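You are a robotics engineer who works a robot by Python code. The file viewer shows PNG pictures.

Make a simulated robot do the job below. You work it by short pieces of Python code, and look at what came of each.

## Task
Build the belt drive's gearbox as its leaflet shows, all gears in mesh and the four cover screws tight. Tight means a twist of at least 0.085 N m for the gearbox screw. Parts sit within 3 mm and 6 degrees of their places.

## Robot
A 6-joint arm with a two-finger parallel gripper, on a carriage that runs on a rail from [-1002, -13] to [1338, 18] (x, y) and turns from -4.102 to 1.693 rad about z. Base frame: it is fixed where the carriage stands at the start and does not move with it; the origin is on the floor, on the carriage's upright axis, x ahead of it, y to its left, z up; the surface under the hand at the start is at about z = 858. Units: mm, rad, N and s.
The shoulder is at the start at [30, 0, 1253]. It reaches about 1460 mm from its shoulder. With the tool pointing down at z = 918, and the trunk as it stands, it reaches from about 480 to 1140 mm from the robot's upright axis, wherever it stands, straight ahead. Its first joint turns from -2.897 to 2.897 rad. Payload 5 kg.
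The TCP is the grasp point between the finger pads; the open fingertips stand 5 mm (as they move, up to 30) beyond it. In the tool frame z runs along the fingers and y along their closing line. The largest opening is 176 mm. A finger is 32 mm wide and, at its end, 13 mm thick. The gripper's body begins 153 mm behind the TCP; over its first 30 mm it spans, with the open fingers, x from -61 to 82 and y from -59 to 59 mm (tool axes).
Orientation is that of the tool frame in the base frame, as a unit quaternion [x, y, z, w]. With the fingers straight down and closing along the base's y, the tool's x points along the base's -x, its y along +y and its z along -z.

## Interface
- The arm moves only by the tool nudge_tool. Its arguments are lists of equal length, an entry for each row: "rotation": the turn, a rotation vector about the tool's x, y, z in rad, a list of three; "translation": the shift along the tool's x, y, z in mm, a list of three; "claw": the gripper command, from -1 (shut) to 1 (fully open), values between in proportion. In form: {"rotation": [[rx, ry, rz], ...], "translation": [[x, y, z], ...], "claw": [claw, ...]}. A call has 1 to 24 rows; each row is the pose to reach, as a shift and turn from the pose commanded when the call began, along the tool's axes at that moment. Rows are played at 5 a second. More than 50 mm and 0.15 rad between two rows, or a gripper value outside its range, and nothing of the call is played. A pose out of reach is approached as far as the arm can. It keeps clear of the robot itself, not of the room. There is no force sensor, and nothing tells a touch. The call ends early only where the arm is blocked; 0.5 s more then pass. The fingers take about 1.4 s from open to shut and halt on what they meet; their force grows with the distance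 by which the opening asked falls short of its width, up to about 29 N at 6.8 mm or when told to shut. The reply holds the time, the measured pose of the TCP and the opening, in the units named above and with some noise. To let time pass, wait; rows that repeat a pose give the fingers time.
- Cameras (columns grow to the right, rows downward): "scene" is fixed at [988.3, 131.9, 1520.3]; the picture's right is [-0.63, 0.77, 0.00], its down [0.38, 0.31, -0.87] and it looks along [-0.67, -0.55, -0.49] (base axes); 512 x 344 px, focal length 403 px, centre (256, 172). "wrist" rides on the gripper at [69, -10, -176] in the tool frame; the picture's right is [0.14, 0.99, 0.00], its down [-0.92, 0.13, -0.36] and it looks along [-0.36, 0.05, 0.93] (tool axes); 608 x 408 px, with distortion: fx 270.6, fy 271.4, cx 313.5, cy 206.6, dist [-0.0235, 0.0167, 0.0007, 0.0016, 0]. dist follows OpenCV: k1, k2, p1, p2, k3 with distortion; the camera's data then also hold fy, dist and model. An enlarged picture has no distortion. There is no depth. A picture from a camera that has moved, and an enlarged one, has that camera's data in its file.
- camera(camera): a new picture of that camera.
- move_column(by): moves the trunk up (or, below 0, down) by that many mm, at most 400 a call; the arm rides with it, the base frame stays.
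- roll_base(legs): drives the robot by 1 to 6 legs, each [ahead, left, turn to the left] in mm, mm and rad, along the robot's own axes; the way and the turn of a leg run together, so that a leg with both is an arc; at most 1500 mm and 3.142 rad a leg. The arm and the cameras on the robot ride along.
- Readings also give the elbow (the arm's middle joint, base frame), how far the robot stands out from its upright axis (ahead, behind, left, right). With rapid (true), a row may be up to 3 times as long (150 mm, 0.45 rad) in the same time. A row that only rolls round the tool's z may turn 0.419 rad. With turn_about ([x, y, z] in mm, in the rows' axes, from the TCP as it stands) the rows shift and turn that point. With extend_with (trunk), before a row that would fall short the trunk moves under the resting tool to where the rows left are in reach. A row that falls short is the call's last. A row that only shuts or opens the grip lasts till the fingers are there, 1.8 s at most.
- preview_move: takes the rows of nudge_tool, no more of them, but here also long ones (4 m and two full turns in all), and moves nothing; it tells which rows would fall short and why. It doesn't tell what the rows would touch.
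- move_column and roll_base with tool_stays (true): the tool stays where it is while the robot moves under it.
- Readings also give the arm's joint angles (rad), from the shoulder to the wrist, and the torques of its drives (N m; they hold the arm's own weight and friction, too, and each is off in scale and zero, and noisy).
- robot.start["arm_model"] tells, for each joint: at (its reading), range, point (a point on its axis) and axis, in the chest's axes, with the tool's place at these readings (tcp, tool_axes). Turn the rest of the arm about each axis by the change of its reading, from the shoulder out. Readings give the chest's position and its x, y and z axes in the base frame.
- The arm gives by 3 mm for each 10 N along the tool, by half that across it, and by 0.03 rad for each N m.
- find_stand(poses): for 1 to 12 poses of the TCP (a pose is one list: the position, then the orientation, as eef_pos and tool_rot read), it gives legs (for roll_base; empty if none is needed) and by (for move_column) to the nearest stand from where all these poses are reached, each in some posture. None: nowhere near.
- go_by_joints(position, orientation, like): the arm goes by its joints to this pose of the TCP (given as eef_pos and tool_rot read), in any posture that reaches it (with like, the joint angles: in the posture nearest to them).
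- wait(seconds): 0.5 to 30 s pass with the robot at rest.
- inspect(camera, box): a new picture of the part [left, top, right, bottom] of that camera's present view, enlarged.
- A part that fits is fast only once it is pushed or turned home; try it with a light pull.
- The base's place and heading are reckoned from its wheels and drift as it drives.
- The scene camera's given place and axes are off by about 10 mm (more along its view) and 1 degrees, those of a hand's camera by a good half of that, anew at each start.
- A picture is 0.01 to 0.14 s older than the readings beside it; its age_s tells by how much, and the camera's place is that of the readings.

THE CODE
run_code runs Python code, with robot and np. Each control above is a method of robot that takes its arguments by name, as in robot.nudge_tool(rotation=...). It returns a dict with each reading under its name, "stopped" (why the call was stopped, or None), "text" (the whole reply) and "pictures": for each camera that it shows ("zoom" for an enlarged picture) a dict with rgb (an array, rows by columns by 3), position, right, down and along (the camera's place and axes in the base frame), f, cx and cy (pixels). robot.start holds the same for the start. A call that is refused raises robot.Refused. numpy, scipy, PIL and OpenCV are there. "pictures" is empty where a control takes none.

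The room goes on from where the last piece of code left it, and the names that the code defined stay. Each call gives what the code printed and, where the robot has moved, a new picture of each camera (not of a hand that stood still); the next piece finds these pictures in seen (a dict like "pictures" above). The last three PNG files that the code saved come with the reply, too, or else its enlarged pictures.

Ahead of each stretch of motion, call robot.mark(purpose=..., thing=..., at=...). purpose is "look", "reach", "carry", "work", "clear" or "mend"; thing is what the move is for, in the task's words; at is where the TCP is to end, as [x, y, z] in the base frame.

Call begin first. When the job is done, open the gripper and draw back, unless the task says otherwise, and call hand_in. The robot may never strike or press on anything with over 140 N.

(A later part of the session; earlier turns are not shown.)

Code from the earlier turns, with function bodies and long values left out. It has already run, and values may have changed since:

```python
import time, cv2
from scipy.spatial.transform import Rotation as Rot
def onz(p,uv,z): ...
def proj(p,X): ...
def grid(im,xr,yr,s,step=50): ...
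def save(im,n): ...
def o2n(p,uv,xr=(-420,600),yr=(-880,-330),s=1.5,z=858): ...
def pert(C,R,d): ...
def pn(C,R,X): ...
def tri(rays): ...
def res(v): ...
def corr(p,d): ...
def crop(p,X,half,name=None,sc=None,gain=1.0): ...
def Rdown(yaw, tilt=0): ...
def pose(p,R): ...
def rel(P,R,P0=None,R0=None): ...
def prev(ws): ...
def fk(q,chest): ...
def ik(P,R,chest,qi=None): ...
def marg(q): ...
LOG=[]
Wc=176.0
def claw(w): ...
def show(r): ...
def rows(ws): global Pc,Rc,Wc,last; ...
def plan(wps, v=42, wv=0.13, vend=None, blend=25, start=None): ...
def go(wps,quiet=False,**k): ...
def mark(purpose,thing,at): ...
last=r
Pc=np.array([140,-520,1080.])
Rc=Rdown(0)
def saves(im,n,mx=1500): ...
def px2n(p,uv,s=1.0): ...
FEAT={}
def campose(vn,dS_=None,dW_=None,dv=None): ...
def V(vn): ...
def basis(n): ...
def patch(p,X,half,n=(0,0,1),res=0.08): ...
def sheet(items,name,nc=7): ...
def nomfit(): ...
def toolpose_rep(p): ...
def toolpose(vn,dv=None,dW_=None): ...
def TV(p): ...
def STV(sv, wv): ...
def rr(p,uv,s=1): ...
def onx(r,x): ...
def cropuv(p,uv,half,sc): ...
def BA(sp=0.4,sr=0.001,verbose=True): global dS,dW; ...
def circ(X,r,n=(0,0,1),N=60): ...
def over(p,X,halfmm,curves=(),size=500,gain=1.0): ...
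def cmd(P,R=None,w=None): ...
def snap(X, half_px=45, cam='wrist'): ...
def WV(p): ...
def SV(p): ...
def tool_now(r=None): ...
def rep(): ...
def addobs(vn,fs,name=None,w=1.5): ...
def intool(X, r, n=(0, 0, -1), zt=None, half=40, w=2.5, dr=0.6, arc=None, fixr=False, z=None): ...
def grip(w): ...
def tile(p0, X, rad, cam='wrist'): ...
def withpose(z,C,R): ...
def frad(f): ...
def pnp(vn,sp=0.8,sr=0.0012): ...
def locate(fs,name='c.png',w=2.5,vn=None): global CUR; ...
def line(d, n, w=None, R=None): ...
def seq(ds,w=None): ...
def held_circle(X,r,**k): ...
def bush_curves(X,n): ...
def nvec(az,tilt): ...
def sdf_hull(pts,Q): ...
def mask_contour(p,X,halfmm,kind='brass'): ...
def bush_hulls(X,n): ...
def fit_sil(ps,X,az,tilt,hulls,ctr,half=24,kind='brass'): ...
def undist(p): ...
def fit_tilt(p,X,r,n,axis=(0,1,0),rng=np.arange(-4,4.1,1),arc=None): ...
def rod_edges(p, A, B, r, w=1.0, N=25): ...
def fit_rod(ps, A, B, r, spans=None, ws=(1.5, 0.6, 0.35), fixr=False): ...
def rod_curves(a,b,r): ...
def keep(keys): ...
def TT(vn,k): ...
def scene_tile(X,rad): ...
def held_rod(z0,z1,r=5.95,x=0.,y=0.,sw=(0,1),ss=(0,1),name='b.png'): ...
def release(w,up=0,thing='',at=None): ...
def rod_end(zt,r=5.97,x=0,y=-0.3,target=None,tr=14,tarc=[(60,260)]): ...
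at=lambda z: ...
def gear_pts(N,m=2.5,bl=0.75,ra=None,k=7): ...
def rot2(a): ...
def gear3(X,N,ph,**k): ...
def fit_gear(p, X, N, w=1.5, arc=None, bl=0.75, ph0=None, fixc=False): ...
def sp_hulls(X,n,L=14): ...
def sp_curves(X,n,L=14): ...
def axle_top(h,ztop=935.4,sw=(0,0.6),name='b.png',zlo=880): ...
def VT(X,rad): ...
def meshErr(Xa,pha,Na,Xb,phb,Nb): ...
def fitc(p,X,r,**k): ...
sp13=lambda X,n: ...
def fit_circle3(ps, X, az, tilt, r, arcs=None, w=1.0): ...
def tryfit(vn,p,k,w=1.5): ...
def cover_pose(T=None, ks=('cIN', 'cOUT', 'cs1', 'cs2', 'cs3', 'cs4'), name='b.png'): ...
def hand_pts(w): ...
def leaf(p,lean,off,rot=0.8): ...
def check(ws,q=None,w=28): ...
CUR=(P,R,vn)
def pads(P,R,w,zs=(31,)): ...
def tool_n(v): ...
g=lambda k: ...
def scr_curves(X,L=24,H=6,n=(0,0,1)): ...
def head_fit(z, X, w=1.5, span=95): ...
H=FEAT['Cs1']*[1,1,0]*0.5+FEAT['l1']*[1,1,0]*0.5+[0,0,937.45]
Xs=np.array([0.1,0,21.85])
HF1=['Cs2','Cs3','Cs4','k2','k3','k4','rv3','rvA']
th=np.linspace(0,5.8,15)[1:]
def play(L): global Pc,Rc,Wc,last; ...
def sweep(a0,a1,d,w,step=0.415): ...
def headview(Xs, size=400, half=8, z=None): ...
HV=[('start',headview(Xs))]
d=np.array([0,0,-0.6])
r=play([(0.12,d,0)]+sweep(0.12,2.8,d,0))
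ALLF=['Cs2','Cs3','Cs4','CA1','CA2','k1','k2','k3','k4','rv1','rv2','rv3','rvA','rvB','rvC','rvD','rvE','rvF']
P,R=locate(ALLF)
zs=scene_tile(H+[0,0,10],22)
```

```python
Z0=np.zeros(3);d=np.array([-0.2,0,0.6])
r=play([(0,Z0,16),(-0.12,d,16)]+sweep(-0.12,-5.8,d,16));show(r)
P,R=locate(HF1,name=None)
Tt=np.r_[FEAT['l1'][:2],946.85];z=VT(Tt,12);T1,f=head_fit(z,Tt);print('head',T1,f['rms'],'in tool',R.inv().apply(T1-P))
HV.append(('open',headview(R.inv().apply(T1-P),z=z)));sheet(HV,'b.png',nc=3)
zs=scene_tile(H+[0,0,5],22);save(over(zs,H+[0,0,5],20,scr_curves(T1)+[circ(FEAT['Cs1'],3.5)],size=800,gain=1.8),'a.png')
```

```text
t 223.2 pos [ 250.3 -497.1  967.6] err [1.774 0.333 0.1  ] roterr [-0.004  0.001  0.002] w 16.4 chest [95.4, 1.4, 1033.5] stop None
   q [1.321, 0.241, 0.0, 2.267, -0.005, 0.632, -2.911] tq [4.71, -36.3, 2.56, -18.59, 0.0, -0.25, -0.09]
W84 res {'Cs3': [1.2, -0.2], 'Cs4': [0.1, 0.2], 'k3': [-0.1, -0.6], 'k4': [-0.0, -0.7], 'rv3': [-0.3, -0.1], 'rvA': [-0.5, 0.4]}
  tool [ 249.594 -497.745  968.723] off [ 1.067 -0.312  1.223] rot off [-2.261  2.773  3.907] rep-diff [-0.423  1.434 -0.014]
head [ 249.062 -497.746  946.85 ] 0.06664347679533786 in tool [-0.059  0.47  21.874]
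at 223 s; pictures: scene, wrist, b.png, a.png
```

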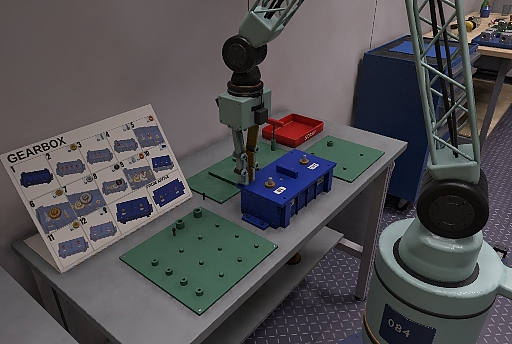

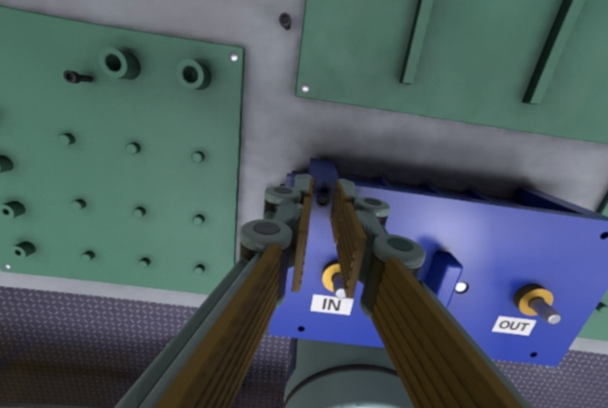

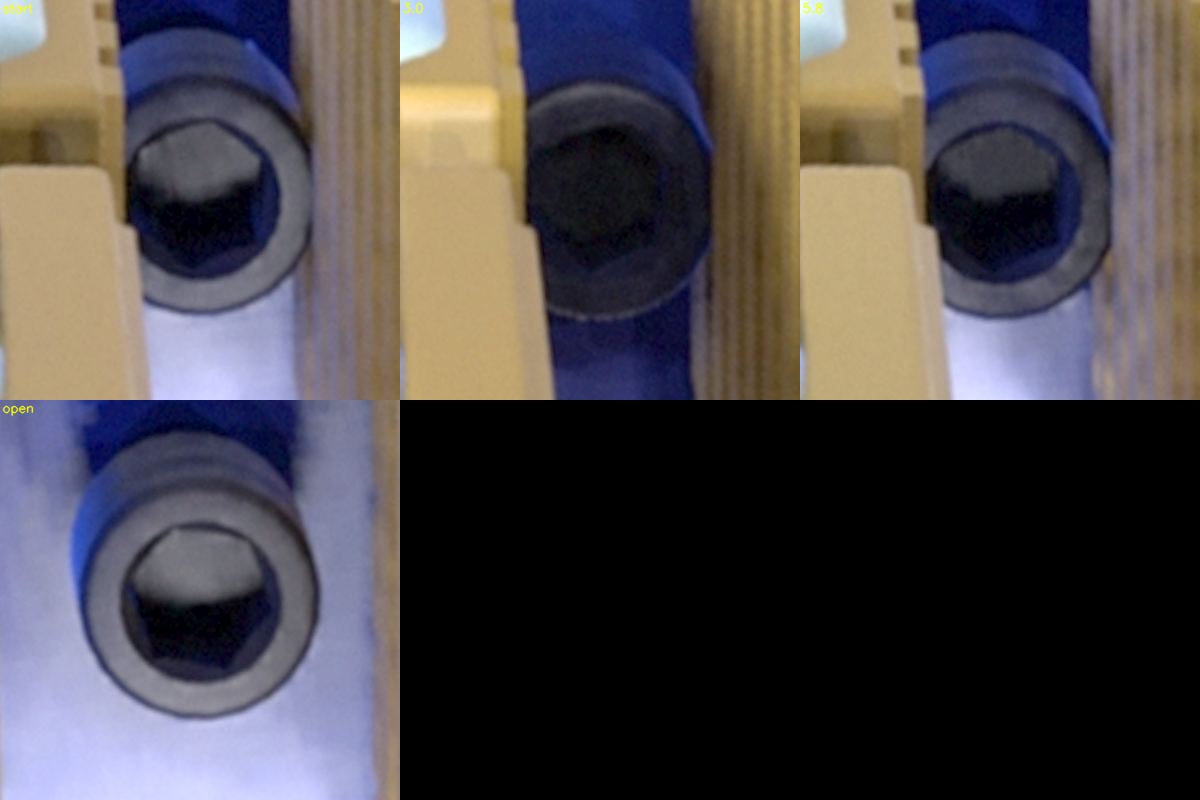

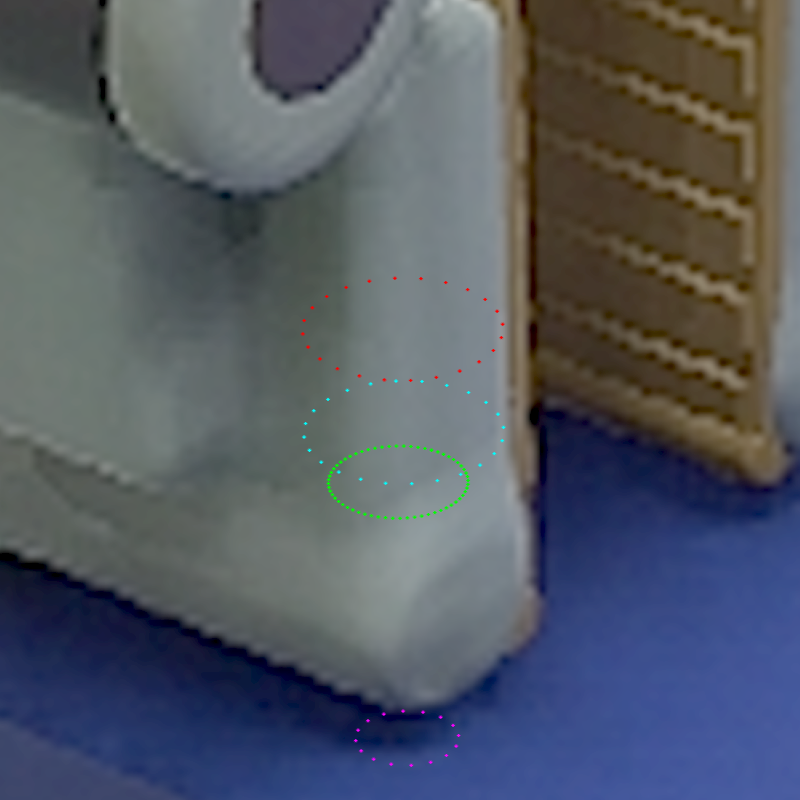

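```python
def stroke(a=5.8,d=Z0):
    d=np.array(d,float);return play([(0,Z0,0),(0.12,d,0)]+sweep(0.12,a,d,0))
def back(a=5.8,d=Z0,w=16):
    d=np.array(d,float);return play([(0,Z0,w),(-0.12,d,w)]+sweep(-0.12,-a,d,w))
HV=HV[-1:]
r=stroke(5.8,[-0.35,0,-0.5]);show(r)
HF1b=['Cs2','rv2','rv3','rvA','rvB','rvD']
P,R=locate(HF1b,name=None);HV.append(('s2',headview(Xs)));sheet(HV,'b.png')
```

```text
t 228.1 pos [ 248.9 -498.3  967.6] err [ 0.724 -0.867  0.6  ] roterr [ 0.003  0.005 -0.008] w 9.6 chest [95.7, 1.5, 1033.5] stop None
   q [1.321, 0.244, 0.0, 2.264, -0.009, 0.637, 2.902] tq [8.17, -36.08, 2.82, -20.07, -0.41, -0.75, -0.25]
W85 res {'Cs2': [1.7, 0.7], 'rv2': [-0.9, 0.7], 'rv3': [0.4, -2.4], 'rvA': [-1.5, 0.3], 'rvB': [1.0, -0.0], 'rvD': [-0.6, -0.5]}
  tool [ 249.132 -497.936  967.719] off [ 0.955 -0.503  0.719] rot off [ 4.241  5.612 -7.563] rep-diff [-0.303 -0.162 -0.735]
at 228 s; pictures: scene, wrist, b.png
```

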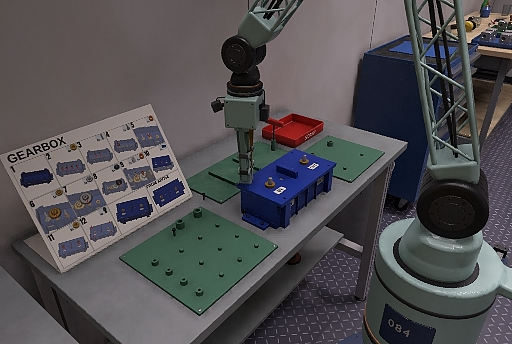

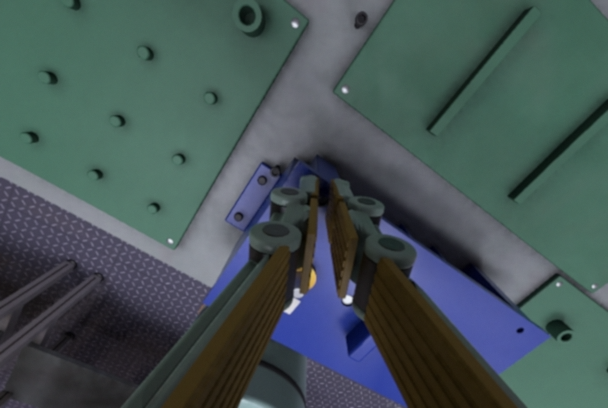

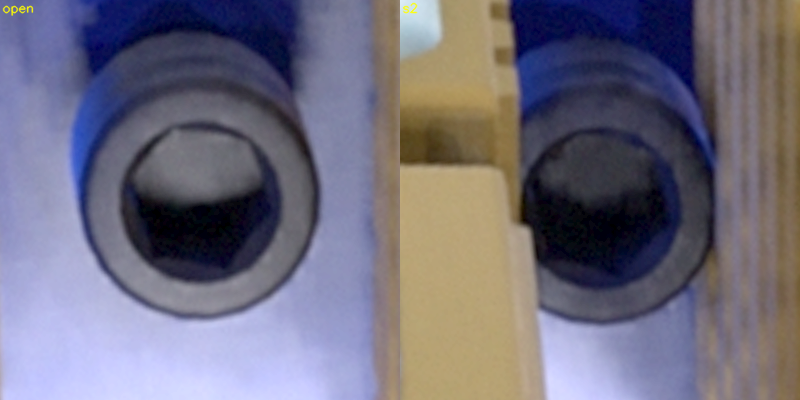

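```python
r=back(5.8,[0.15,0,0.5]);show(r)
P,R=locate(HF1,name=None)
Tt=np.r_[FEAT['l1'][:2],945.85];z=VT(Tt,12);T1,f=head_fit(z,Tt);Xs=R.inv().apply(T1-P);print('head',T1,f['rms'],'in tool',Xs)
HV.append(('open',headview(Xs,z=z)))
r=stroke(5.8);show(r)
P,R=locate(HF1b,name=None);HV.append(('s3',headview(Xs*[1,0,1])));sheet(HV,'b.png',nc=2)
```

```text
t 232.8 pos [ 250.4 -497.5  969.3] err [ 2.074 -0.067  1.8  ] roterr [-0.    -0.     0.005] w 15.7 chest [95.4, 1.4, 1033.5] stop None
   q [1.321, 0.241, 0.0, 2.264, -0.003, 0.635, -2.916] tq [4.54, -35.95, 3.06, -18.81, 0.0, -0.16, 0.19]
W86 res {'Cs3': [0.7, -0.3], 'Cs4': [-0.1, 0.4], 'k4': [-0.9, -0.6], 'rv3': [-0.7, -0.3], 'rvA': [0.3, 0.3]}
  tool [ 249.879 -497.582  968.771] off [ 1.553 -0.149  1.271] rot off [0.226 3.078 5.379] rep-diff [-0.272  1.032 -0.829]
head [ 249.052 -497.624  945.85 ] 0.0650098976923738 in tool [ 0.03   0.758 22.923]
t 237.5 pos [ 249.5 -498.   966.4] err [ 1.174 -0.567 -1.1  ] roterr [-0.003  0.002 -0.002] w 9.6 chest [95.7, 1.3, 1033.5] stop None
   q [1.323, 0.241, 0.0, 2.267, -0.005, 0.63, 2.896] tq [6.33, -37.23, 2.93, -18.49, -0.01, 0.55, -0.2]
W87 res {'Cs2': [1.5, 1.0], 'rv2': [-0.8, 0.5], 'rv3': [0.4, -1.7], 'rvA': [-1.3, 0.4], 'rvB': [1.0, -0.0], 'rvD': [-0.7, -0.9]}
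  tool [ 249.299 -498.084  967.91 ] off [ 0.973 -0.651  0.41 ] rot off [-2.355  2.562 -4.534] rep-diff [ 0.309 -0.853  0.576]
at 238 s; pictures: scene, wrist, b.png
```

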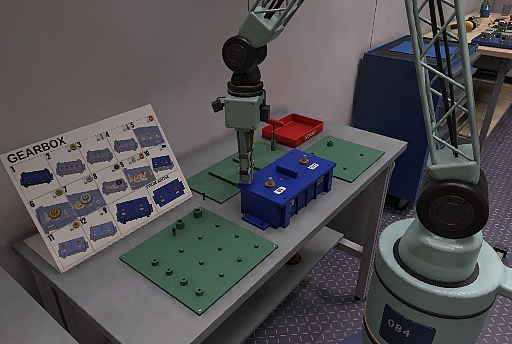

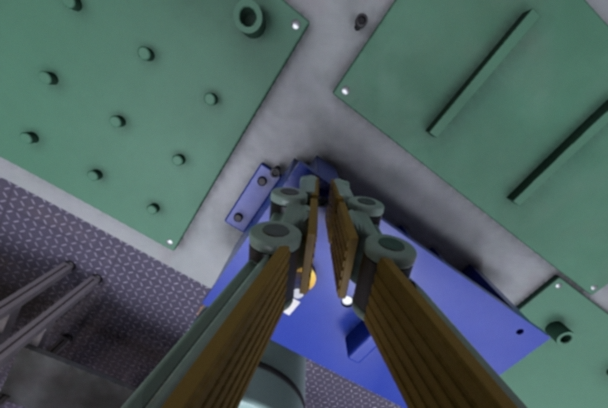

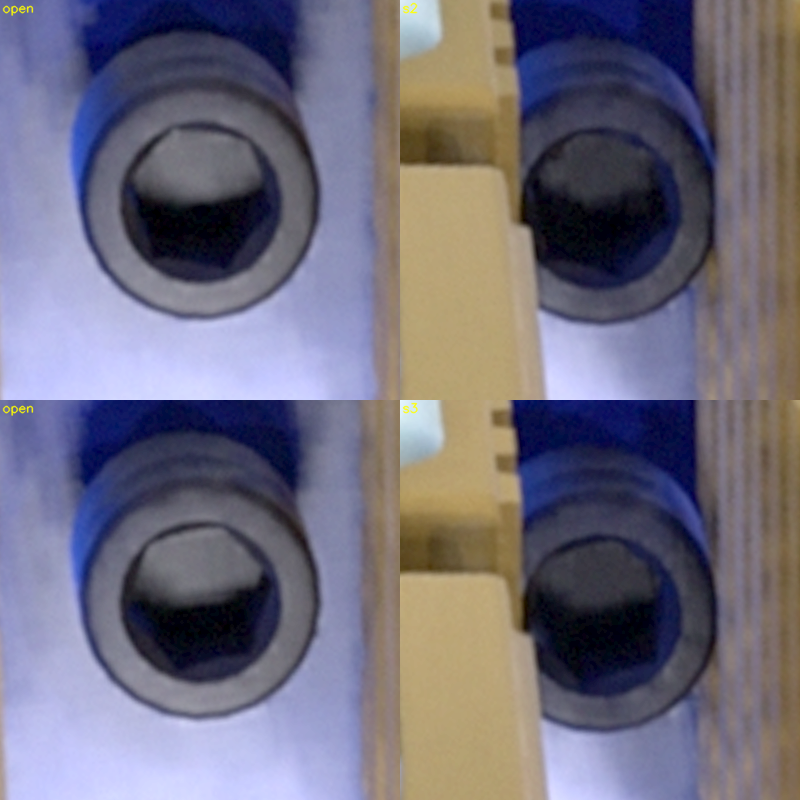

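```python
def hexang(im,half=8):
    # angle (deg, clockwise in the top view, 0 = up) of the socket's corners, from the lower half of its mouth
    g=cv2.GaussianBlur(im.astype(np.float32),(0,0),2);n=im.shape[0];s=n/(2*half);best=[]
    for a in np.arange(0,60,1.0):
        for R_ in(2.75,2.9,3.05):
          for dy in(-0.2,0,0.2,0.4):
            sc=0
            for k in range(6):
                p=[np.array([np.sin(np.radians(a+60*j)),np.cos(np.radians(a+60*j))])*R_ for j in(k,k+1)];m=(p[0]+p[1]);m/=np.linalg.norm(m)
                if m[1]>0.3: continue
                Q=p[0]+np.linspace(0.1,0.9,9)[:,None]*(p[1]-p[0])+[0,dy]
                v=[cv2.remap(g,(n/2+(Q+m*e)[:,0]*s).astype(np.float32)[None],(n/2-(Q+m*e)[:,1]*s).astype(np.float32)[None],cv2.INTER_LINEAR)[0].sum(1) for e in(0.12,-0.12)]
                sc+=np.minimum(v[0]-v[1],25).mean()*min(1,(0.3-m[1])/0.4)
            best.append((sc,a,R_,dy))
    return max(best)
r=back(5.8,[-0.4,0,0]);show(r)
P,R=locate(HF1,name=None)
Tt=np.r_[FEAT['l1'][:2],944.95];z=VT(Tt,12);T1,f=head_fit(z,Tt);Xs=R.inv().apply(T1-P);print('head',T1,f['rms'],'in tool',Xs)
HV.append(('open',headview(Xs,z=z)));print([hexang(im) for l,im in HV if l=='open'])
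r=stroke(5.8);show(r)
P,R=locate(HF1b,name=None);HV.append(('s4',headview(Xs*[1,0,1])));sheet(HV[-4:],'b.png',nc=2)
```

```text
t 242.5 pos [ 247.9 -497.6  968.7] err [-0.026 -0.167  1.2  ] roterr [-0.001  0.007  0.005] w 15.5 chest [95.4, 1.4, 1033.5] stop None
   q [1.323, 0.241, 0.0, 2.264, -0.009, 0.637, -2.913] tq [4.9, -36.08, 2.97, -18.54, 0.07, -0.14, 0.12]
W88 res {'Cs2': [0.3, -0.2], 'Cs3': [1.0, -0.6], 'Cs4': [-0.2, 0.4], 'k4': [-0.6, -0.9], 'rv3': [-0.6, 0.8], 'rvA': [-0.2, 0.0]}
  tool [ 248.149 -498.272  969.499] off [ 0.223 -0.84   1.999] rot off [-0.636  5.725  6.461] rep-diff [ 0.282 -0.019 -0.194]
head [ 249.042 -497.62   944.95 ] 0.06525090438197637 in tool [-0.643 -1.049 24.544]
[(np.float32(75.0), np.float64(42.0), 2.75, -0.2), (np.float32(74.55682), np.float64(23.0), 2.9, 0), (np.float32(72.28803), np.float64(38.0), 2.9, 0)]
t 247.2 pos [ 249.3 -499.1  968.5] err [ 1.374 -1.667  1.   ] roterr [-0.003 -0.001 -0.   ] w 8.2 chest [95.6, 1.1, 1033.4] stop None
   q [1.325, 0.239, 0.0, 2.265, 0.002, 0.634, 2.883] tq [6.95, -36.24, 2.78, -15.96, -0.41, 1.59, -0.2]
W89 res {'Cs2': [1.3, 0.8], 'rv2': [-0.6, 0.7], 'rv3': [0.2, -1.3], 'rvA': [-1.4, 0.4], 'rvB': [1.0, -0.3], 'rvD': [-0.5, -0.8]}
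  tool [ 249.377 -498.508  969.299] off [ 1.451 -1.076  1.799] rot off [-0.999 -1.48  -1.394] rep-diff [-0.148  0.033  0.607]
at 247 s; pictures: scene, wrist, b.png
```

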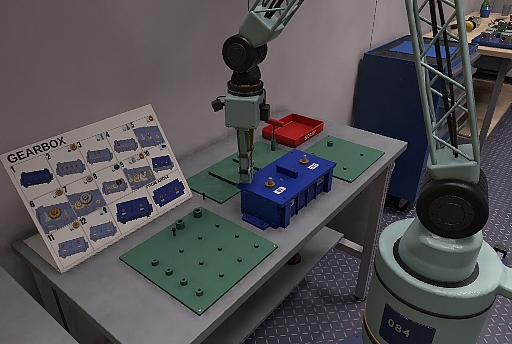

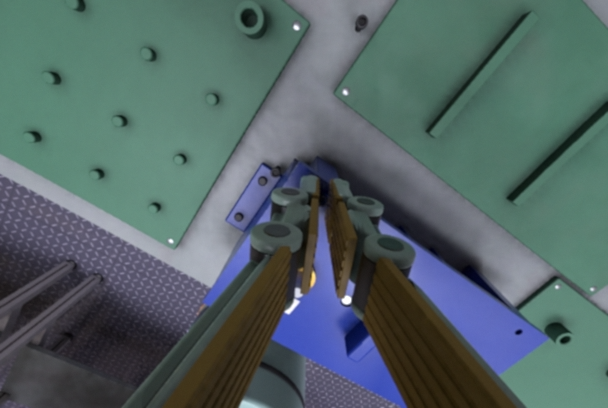

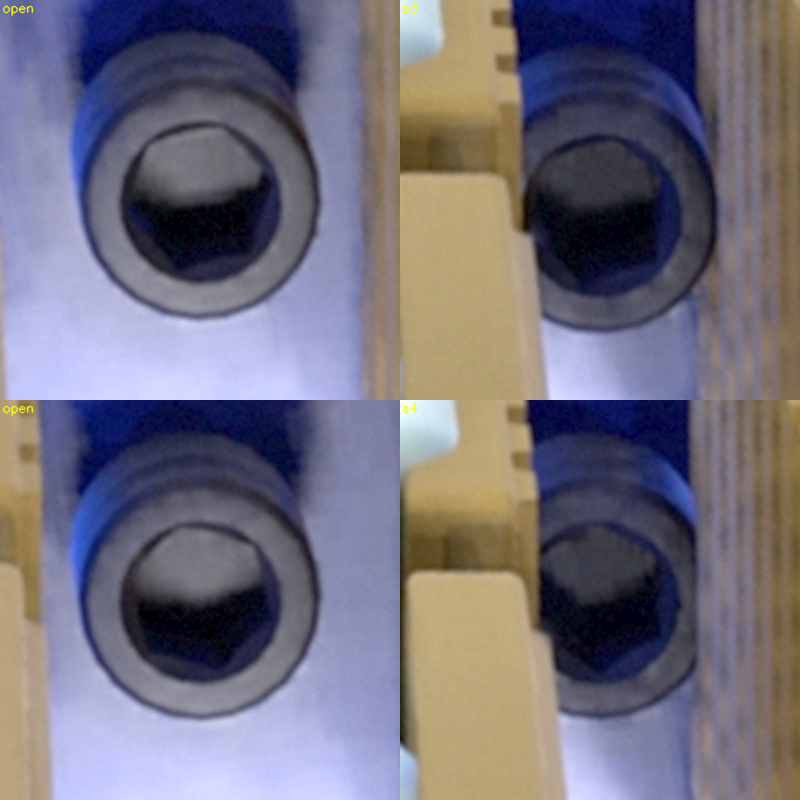

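```python
r=back(4.917,[0,0,0],w=18);show(r)
P,R=locate(ALLF,name=None)
Tt=np.r_[FEAT['l1'][:2],943.45];z=VT(Tt,12);T1,f=head_fit(z,Tt);Xs=R.inv().apply(T1-P);print('head',T1,f['rms'],'in tool',Xs)
HV.append(('open40',headview(Xs,z=z)));print(hexang(HV[-1][1]));sheet(HV[-3:],'b.png',nc=3)
zs=scene_tile(H+[0,0,5],12);Tt=np.array([249.05,-497.75,943.45])
save(np.hstack([over(zs,H+[0,0,4],10,[],size=700,gain=2),over(zs,H+[0,0,4],10,scr_curves(Tt)[:2]+[circ(FEAT['Cs1'],3.5)],size=700,gain=2)]),'a.png')
```

```text
t 251.4 pos [ 248.5 -497.8  968. ] err [ 0.574 -0.367  0.5  ] roterr [0.    0.004 0.003] w 17.7 chest [95.4, 1.4, 1033.5] stop None
   q [1.323, 0.241, 0.0, 2.265, -0.007, 0.635, -2.028] tq [5.22, -36.16, 3.08, -18.92, 0.14, -0.15, 0.1]
W90 res {'CA1': [0.4, -0.6], 'CA2': [0.0, -0.1], 'k1': [0.1, -0.2], 'rv3': [-0.6, 1.8], 'rvA': [0.0, 0.6], 'rvC': [-0.2, -0.7]}
  tool [ 248.186 -497.381  968.478] off [0.26  0.052 0.978] rot off [0.666 3.372 3.379] rep-diff [-0.617  0.297 -0.827]
head [ 249.193 -497.605  943.45 ] 0.05908255638982367 in tool [-0.672 -0.893 25.024]
(np.float32(75.0), np.float64(36.0), 2.75, -0.2)
at 251 s; pictures: scene, wrist, b.png, a.png
```

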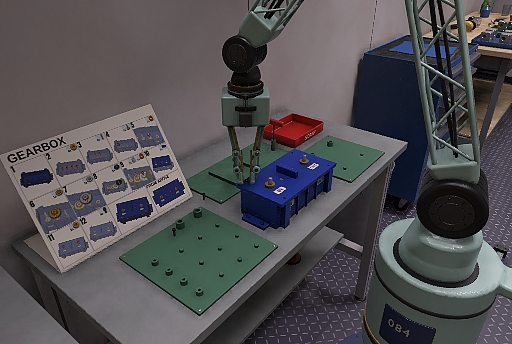

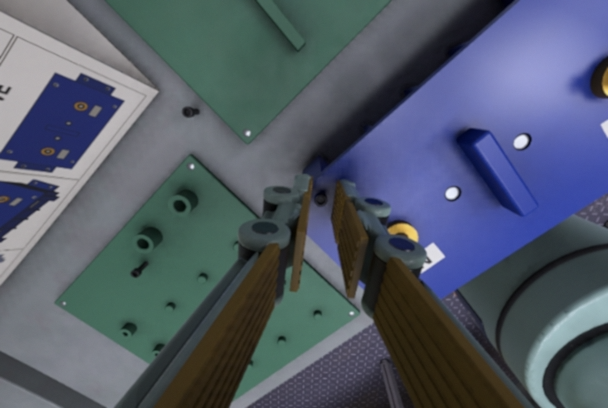

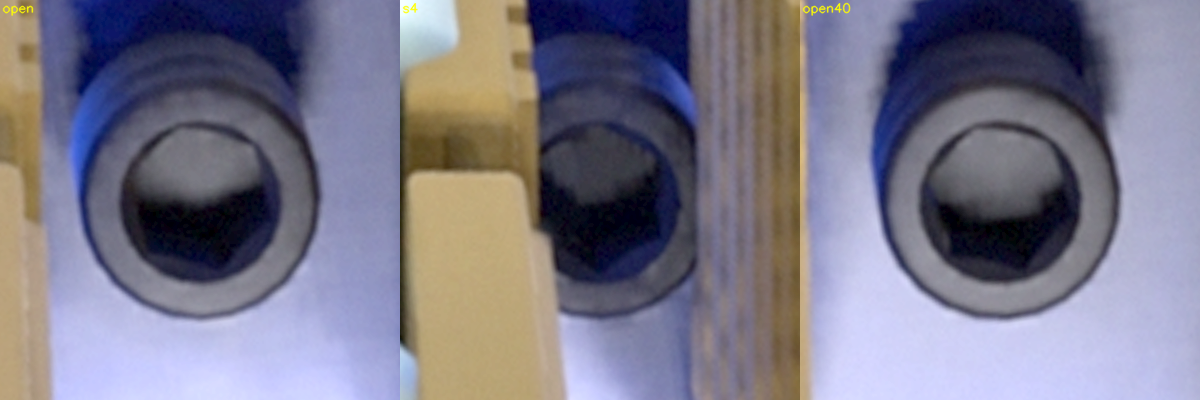

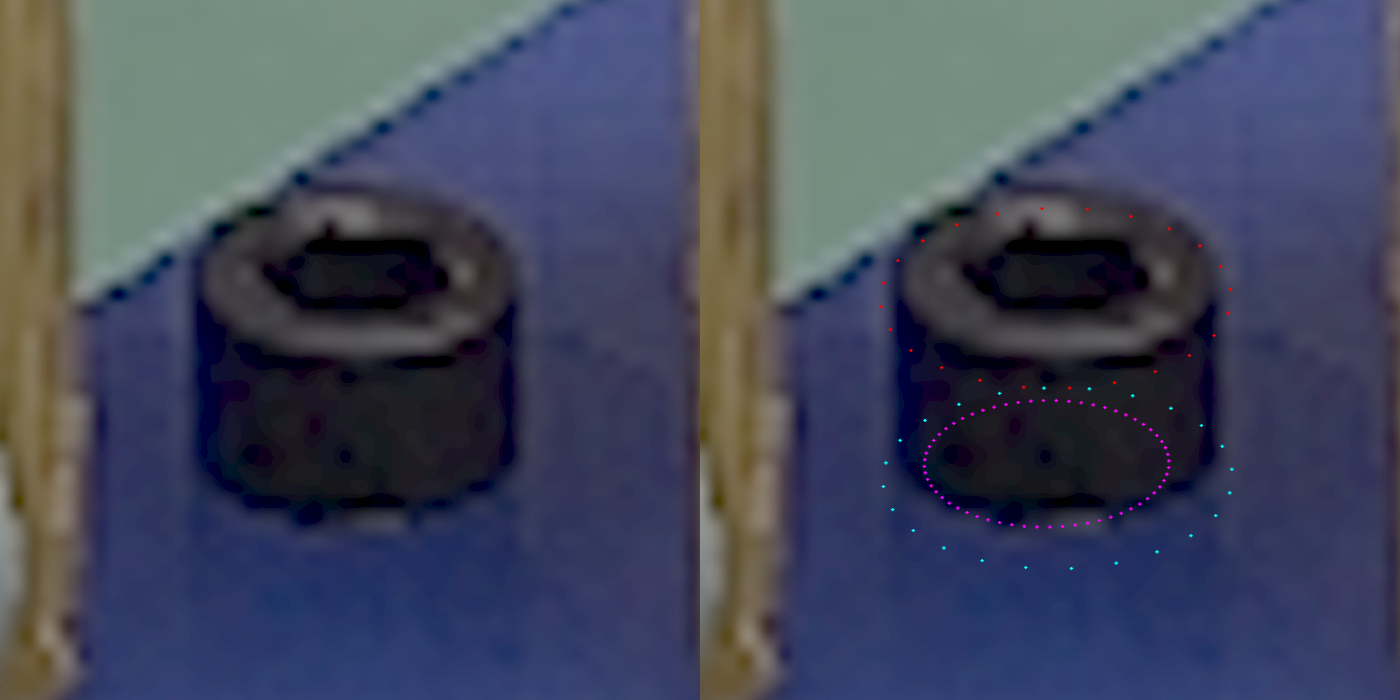

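```python
zs=scene_tile(H+[0,0,5],25)
pts=lambda zz:[P+R.apply([[sx*16,sy*(17.7/2+t),zz] for t in np.linspace(0,13,14)]) for sx in(-1,) for sy in(-1,1)]
cs=[np.vstack(pts(zz)) for zz in(27,29,31)]
save(over(zs,H+[10,8,2],26,cs,size=1100,gain=1.6),'a.png')
z=VT(P+R.apply([10,0,29]),25);zt=TV(z)
cs=[np.array([[16,sy*(17.7/2+t),zz] for t in np.linspace(0,13,14) for sy in(-1,1)]) for zz in(27,29,31)]
save(over(zt,np.array([12,0,29.]),26,cs,size=1100,gain=1.2),'b.png')
print(P)
```

```text
[ 248.186 -497.381  968.478]
at 251 s; pictures: a.png, b.png
```

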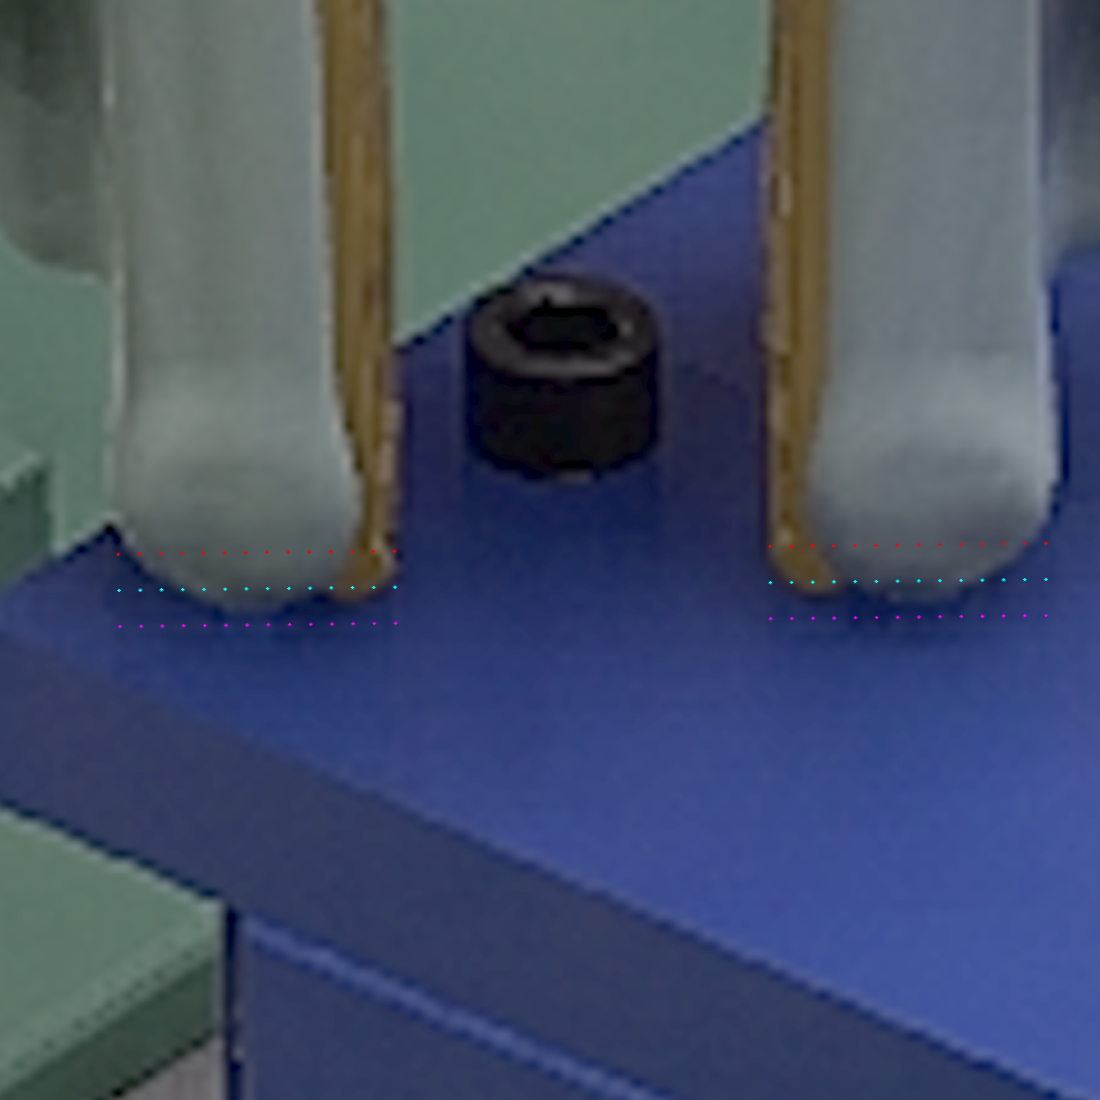

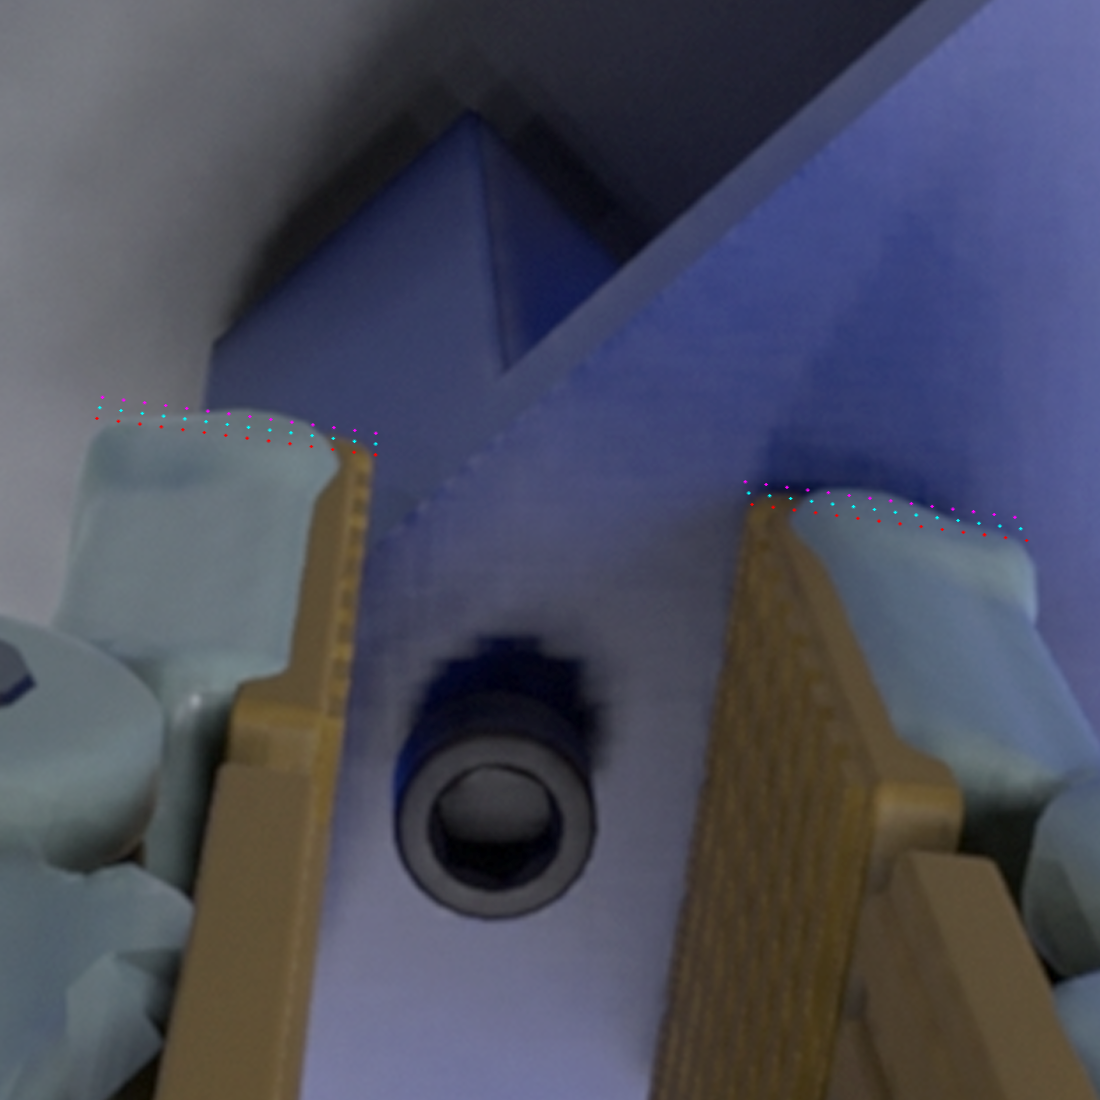

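```python
d=np.array([0.2,0,0.5])
r=play([(-0.12,d,18)]+sweep(-0.12,-0.92,d,18));show(r)
r=stroke(5.87);show(r)
P,R=locate(HF1b,name=None);HV.append(('s5',headview(np.array([0,0,25.]))));sheet(HV[-3:],'b.png',nc=3)
```

```text
t 252.5 pos [ 250.4 -498.   968.8] err [ 2.274 -0.567  0.8  ] roterr [-0.004  0.004 -0.001] w 17.7 chest [95.4, 1.5, 1033.5] stop None
   q [1.323, 0.241, 0.0, 2.265, -0.005, 0.632, -2.946] tq [4.75, -35.46, 3.0, -18.22, 0.02, -0.13, 0.01]
t 257.6 pos [ 250.  -497.3  968. ] err [1.874 0.133 0.   ] roterr [ 0.001 -0.003  0.   ] w 9.7 chest [95.5, 1.3, 1033.5] stop None
   q [1.326, 0.243, 0.0, 2.265, 0.002, 0.634, 2.915] tq [5.78, -36.98, 2.8, -19.33, -0.62, 0.74, 0.02]
W91 res {'Cs2': [2.2, 0.9], 'rv2': [-1.1, 0.9], 'rv3': [0.4, -1.6], 'rvA': [-1.5, 0.5], 'rvB': [0.8, -0.5], 'rvD': [-0.4, -0.9]}
  tool [ 248.997 -497.857  968.149] off [ 0.871 -0.424  0.149] rot off [ 0.779 -0.926 -0.552] rep-diff [ 0.175 -0.106  0.167]
at 258 s; pictures: scene, wrist, b.png
```

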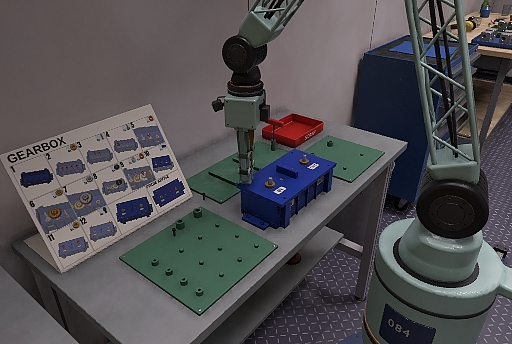

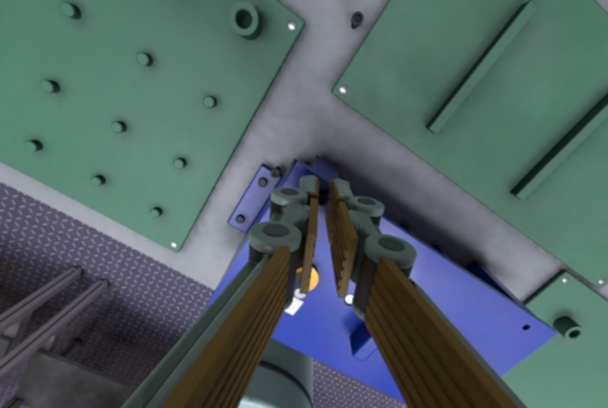

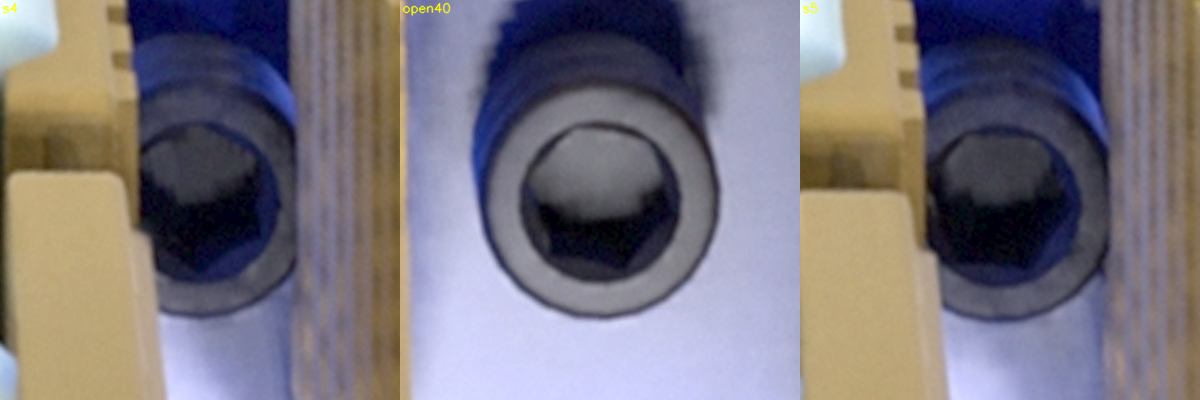

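```python
def yaw_of(R): x=R.apply([1,0,0]);return np.degrees(np.arctan2(-x[1],-x[0]))
print(yaw_of(Rc))
a=np.radians((-139.6-yaw_of(Rc))%360);print(a)
r=back(a,[0,0,0],w=18);show(r)
P,R=locate(ALLF,name=None)
Tt=np.r_[FEAT['l1'][:2],943.45];z=VT(Tt,12);T1,f=head_fit(z,Tt);Xs=R.inv().apply(T1-P);print('head',T1,f['rms'],'in tool',Xs)
HV.append(('open-140',headview(Xs,z=z)));print(hexang(HV[-1][1]));sheet(HV[-3:],'b.png',nc=3)
zs=scene_tile(H+[0,0,5],12);Tt=np.array([249.05,-497.75,943.45])
save(np.hstack([over(zs,H+[0,0,4],10,[],size=700,gain=2),over(zs,H+[0,0,4],10,scr_curves(Tt)[:2]+[circ(FEAT['Cs1'],3.5)],size=700,gain=2)]),'a.png');ZS1=zs
```

```text
116.79371810019084
1.808270744901076
t 259.9 pos [ 249.4 -499.5  968.9] err [ 1.274 -2.067  0.9  ] roterr [-0.005  0.002  0.004] w 17.3 chest [95.4, 1.3, 1033.5] stop None
   q [1.325, 0.239, 0.0, 2.265, -0.007, 0.634, 1.114] tq [4.7, -36.18, 2.49, -18.77, -0.06, -0.11, 0.14]
W92 res {'Cs2': [-1.2, 0.4], 'Cs3': [0.6, 0.7], 'Cs4': [-0.1, -0.8], 'CA1': [-0.3, 0.7], 'rvA': [0.6, -0.7], 'rvF': [0.0, -2.5]}
  tool [ 248.26  -498.517  969.872] off [ 0.134 -1.085  1.872] rot off [-5.397  3.797  0.549] rep-diff [-0.689  0.817  0.108]
head [ 248.811 -497.91   943.45 ] 0.0695200488495466 in tool [ 0.982 -0.149 26.416]
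(np.float64(53.30363822191971), np.float64(17.0), 3.05, 0.2)
at 260 s; pictures: scene, wrist, b.png, a.png
```

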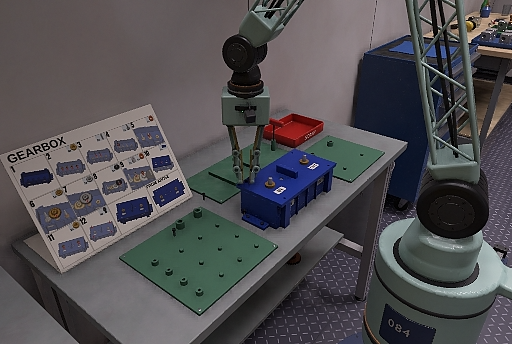

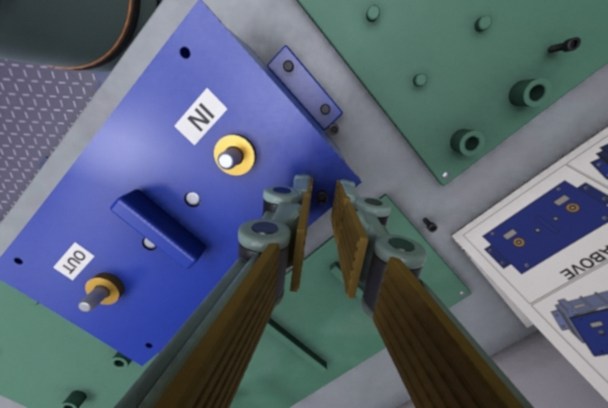

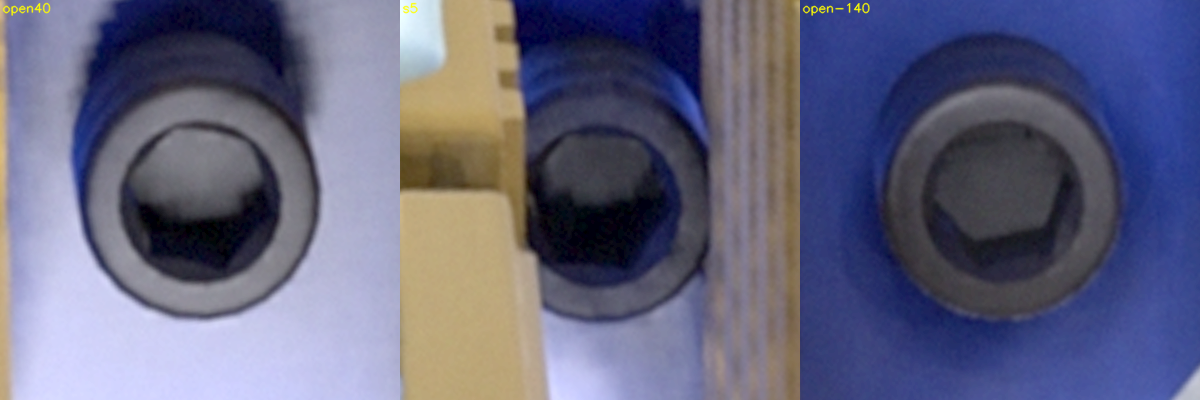

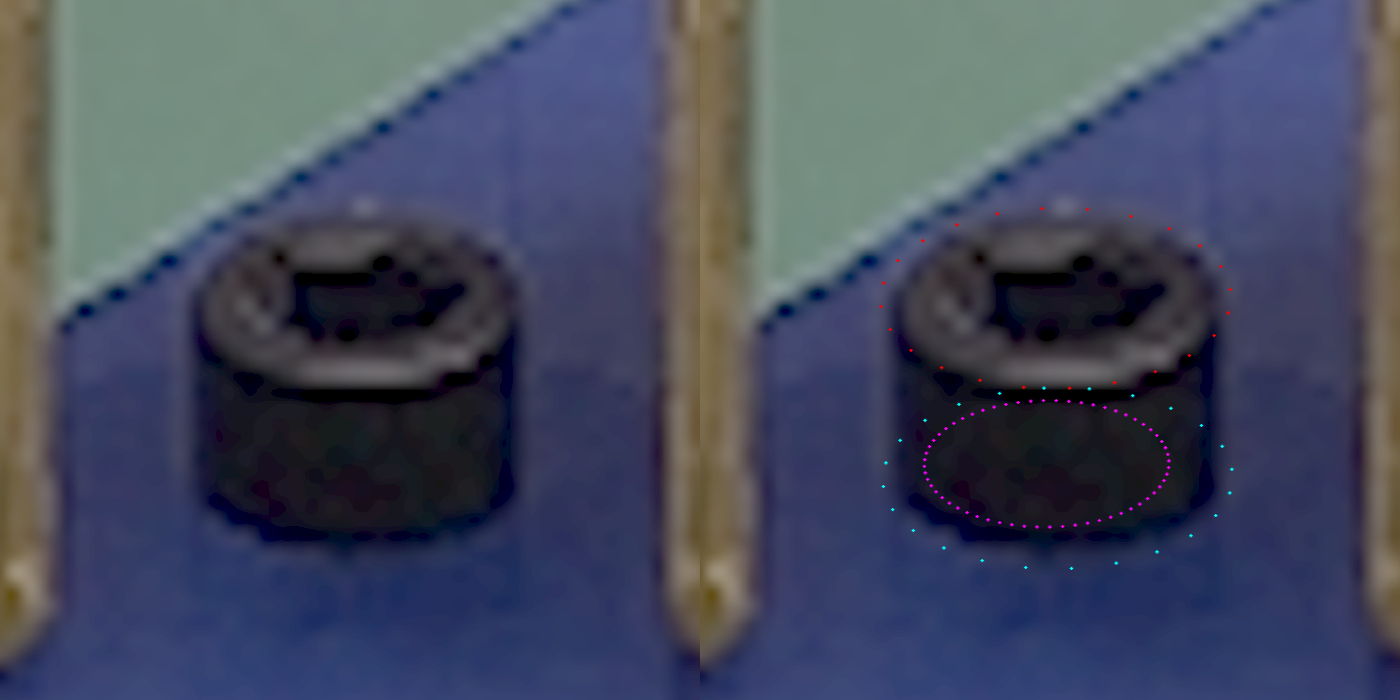

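```python
d=np.array([0.2,0.3,-1.0])
r=play([(0,d,18),(0,d,0)]);show(r)
P,R=locate(['Cs2','Cs3','Cs4','CA1','rvA','rvF'],name=None);Xs=R.inv().apply(np.array([249.05,-497.75,943.35])-P);print(Xs)
HV=HV[-1:]+[('shut',headview(Xs))]
r=play(sweep(0,0.9,Z0,0,0.25));show(r)
P,R=locate(ALLF,name=None);HV.append(('0.9',headview(Xs)))
sheet(HV,'b.png',nc=3)
```

```text
t 260.5 pos [ 249.3 -497.5  966.8] err [ 0.974 -0.367 -0.2  ] roterr [-0.005  0.002  0.002] w 9.8 chest [95.4, 1.3, 1033.5] stop None
   q [1.323, 0.241, 0.0, 2.267, -0.007, 0.63, 1.117] tq [4.55, -36.07, 3.09, -20.37, 0.05, -0.44, 0.06]
W93 res {'Cs2': [-0.8, 0.5], 'Cs3': [0.4, 0.4], 'Cs4': [0.0, -1.1], 'CA1': [-0.3, 0.9], 'rvA': [0.3, -0.5], 'rvF': [0.3, -1.8]}
  tool [ 249.021 -497.848  968.168] off [ 0.695 -0.716  1.168] rot off [-5.421  3.891  0.195] rep-diff [-1.765  0.076  0.558]
[ 0.247 -0.096 24.817]
t 261.7 pos [ 249.1 -497.4  967. ] err [ 0.774 -0.267  0.   ] roterr [-0.008 -0.003 -0.003] w 8.4 chest [95.2, 1.6, 1033.5] stop None
   q [1.325, 0.239, 0.0, 2.271, 0.002, 0.625, 2.012] tq [3.77, -31.45, 2.64, -17.53, 0.35, 1.32, -0.08]
W94 res {'Cs2': [-0.4, 1.0], 'Cs3': [0.1, 0.2], 'rv3': [0.3, 1.2], 'rvA': [0.3, -0.8], 'rvB': [0.3, -0.4], 'rvD': [0.7, -0.4], 'rvF': [-1.5, -0.4]}
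  tool [ 248.835 -497.794  968.272] off [ 0.508 -0.661  1.272] rot off [-3.893 -1.247 -4.782] rep-diff [ 0.12   1.141 -0.088]
at 262 s; pictures: scene, wrist, b.png
```

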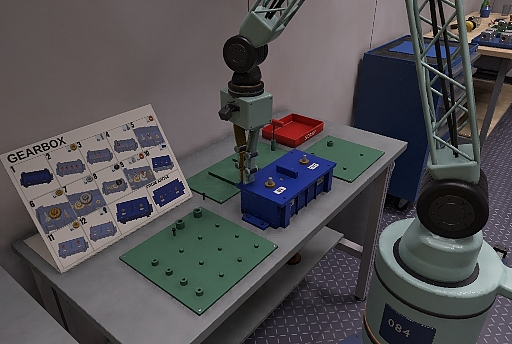

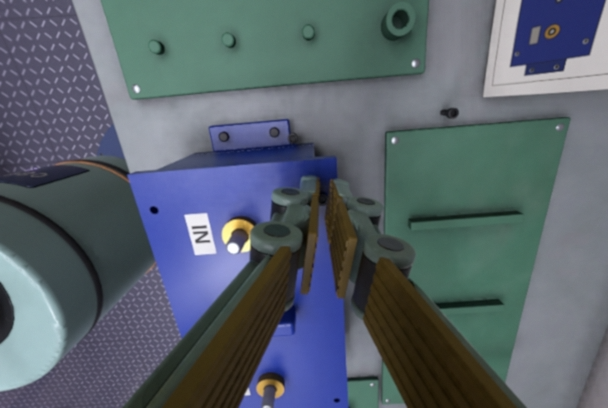

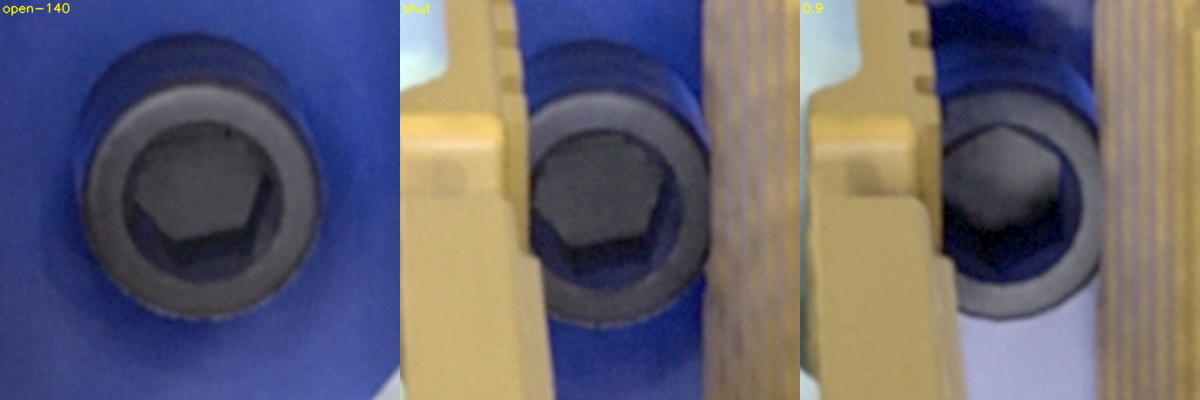

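```python
r=play(sweep(0,0.9,Z0,0,0.25));show(r)
P,R=locate(ALLF,name=None);HV.append(('1.8',headview(Xs)))
sheet(HV,'b.png',nc=4)
```

```text
t 263.0 pos [ 249.3 -497.5  966.9] err [ 0.974 -0.367 -0.1  ] roterr [-0.003  0.002 -0.001] w 8.4 chest [95.4, 1.5, 1033.5] stop None
   q [1.323, 0.241, 0.0, 2.267, -0.005, 0.63, 2.915] tq [5.38, -33.39, 2.93, -18.58, 0.28, -0.27, 0.08]
W95 res {'Cs2': [2.3, 0.7], 'rv2': [-0.9, 1.0], 'rv3': [0.1, -2.3], 'rvA': [-1.3, 0.5], 'rvB': [1.3, -0.3], 'rvD': [-0.5, -0.8]}
  tool [ 249.023 -497.656  968.376] off [ 0.696 -0.523  1.376] rot off [-3.12   2.656 -0.169] rep-diff [-0.519  0.89   0.792]
at 263 s; pictures: scene, wrist, b.png
```

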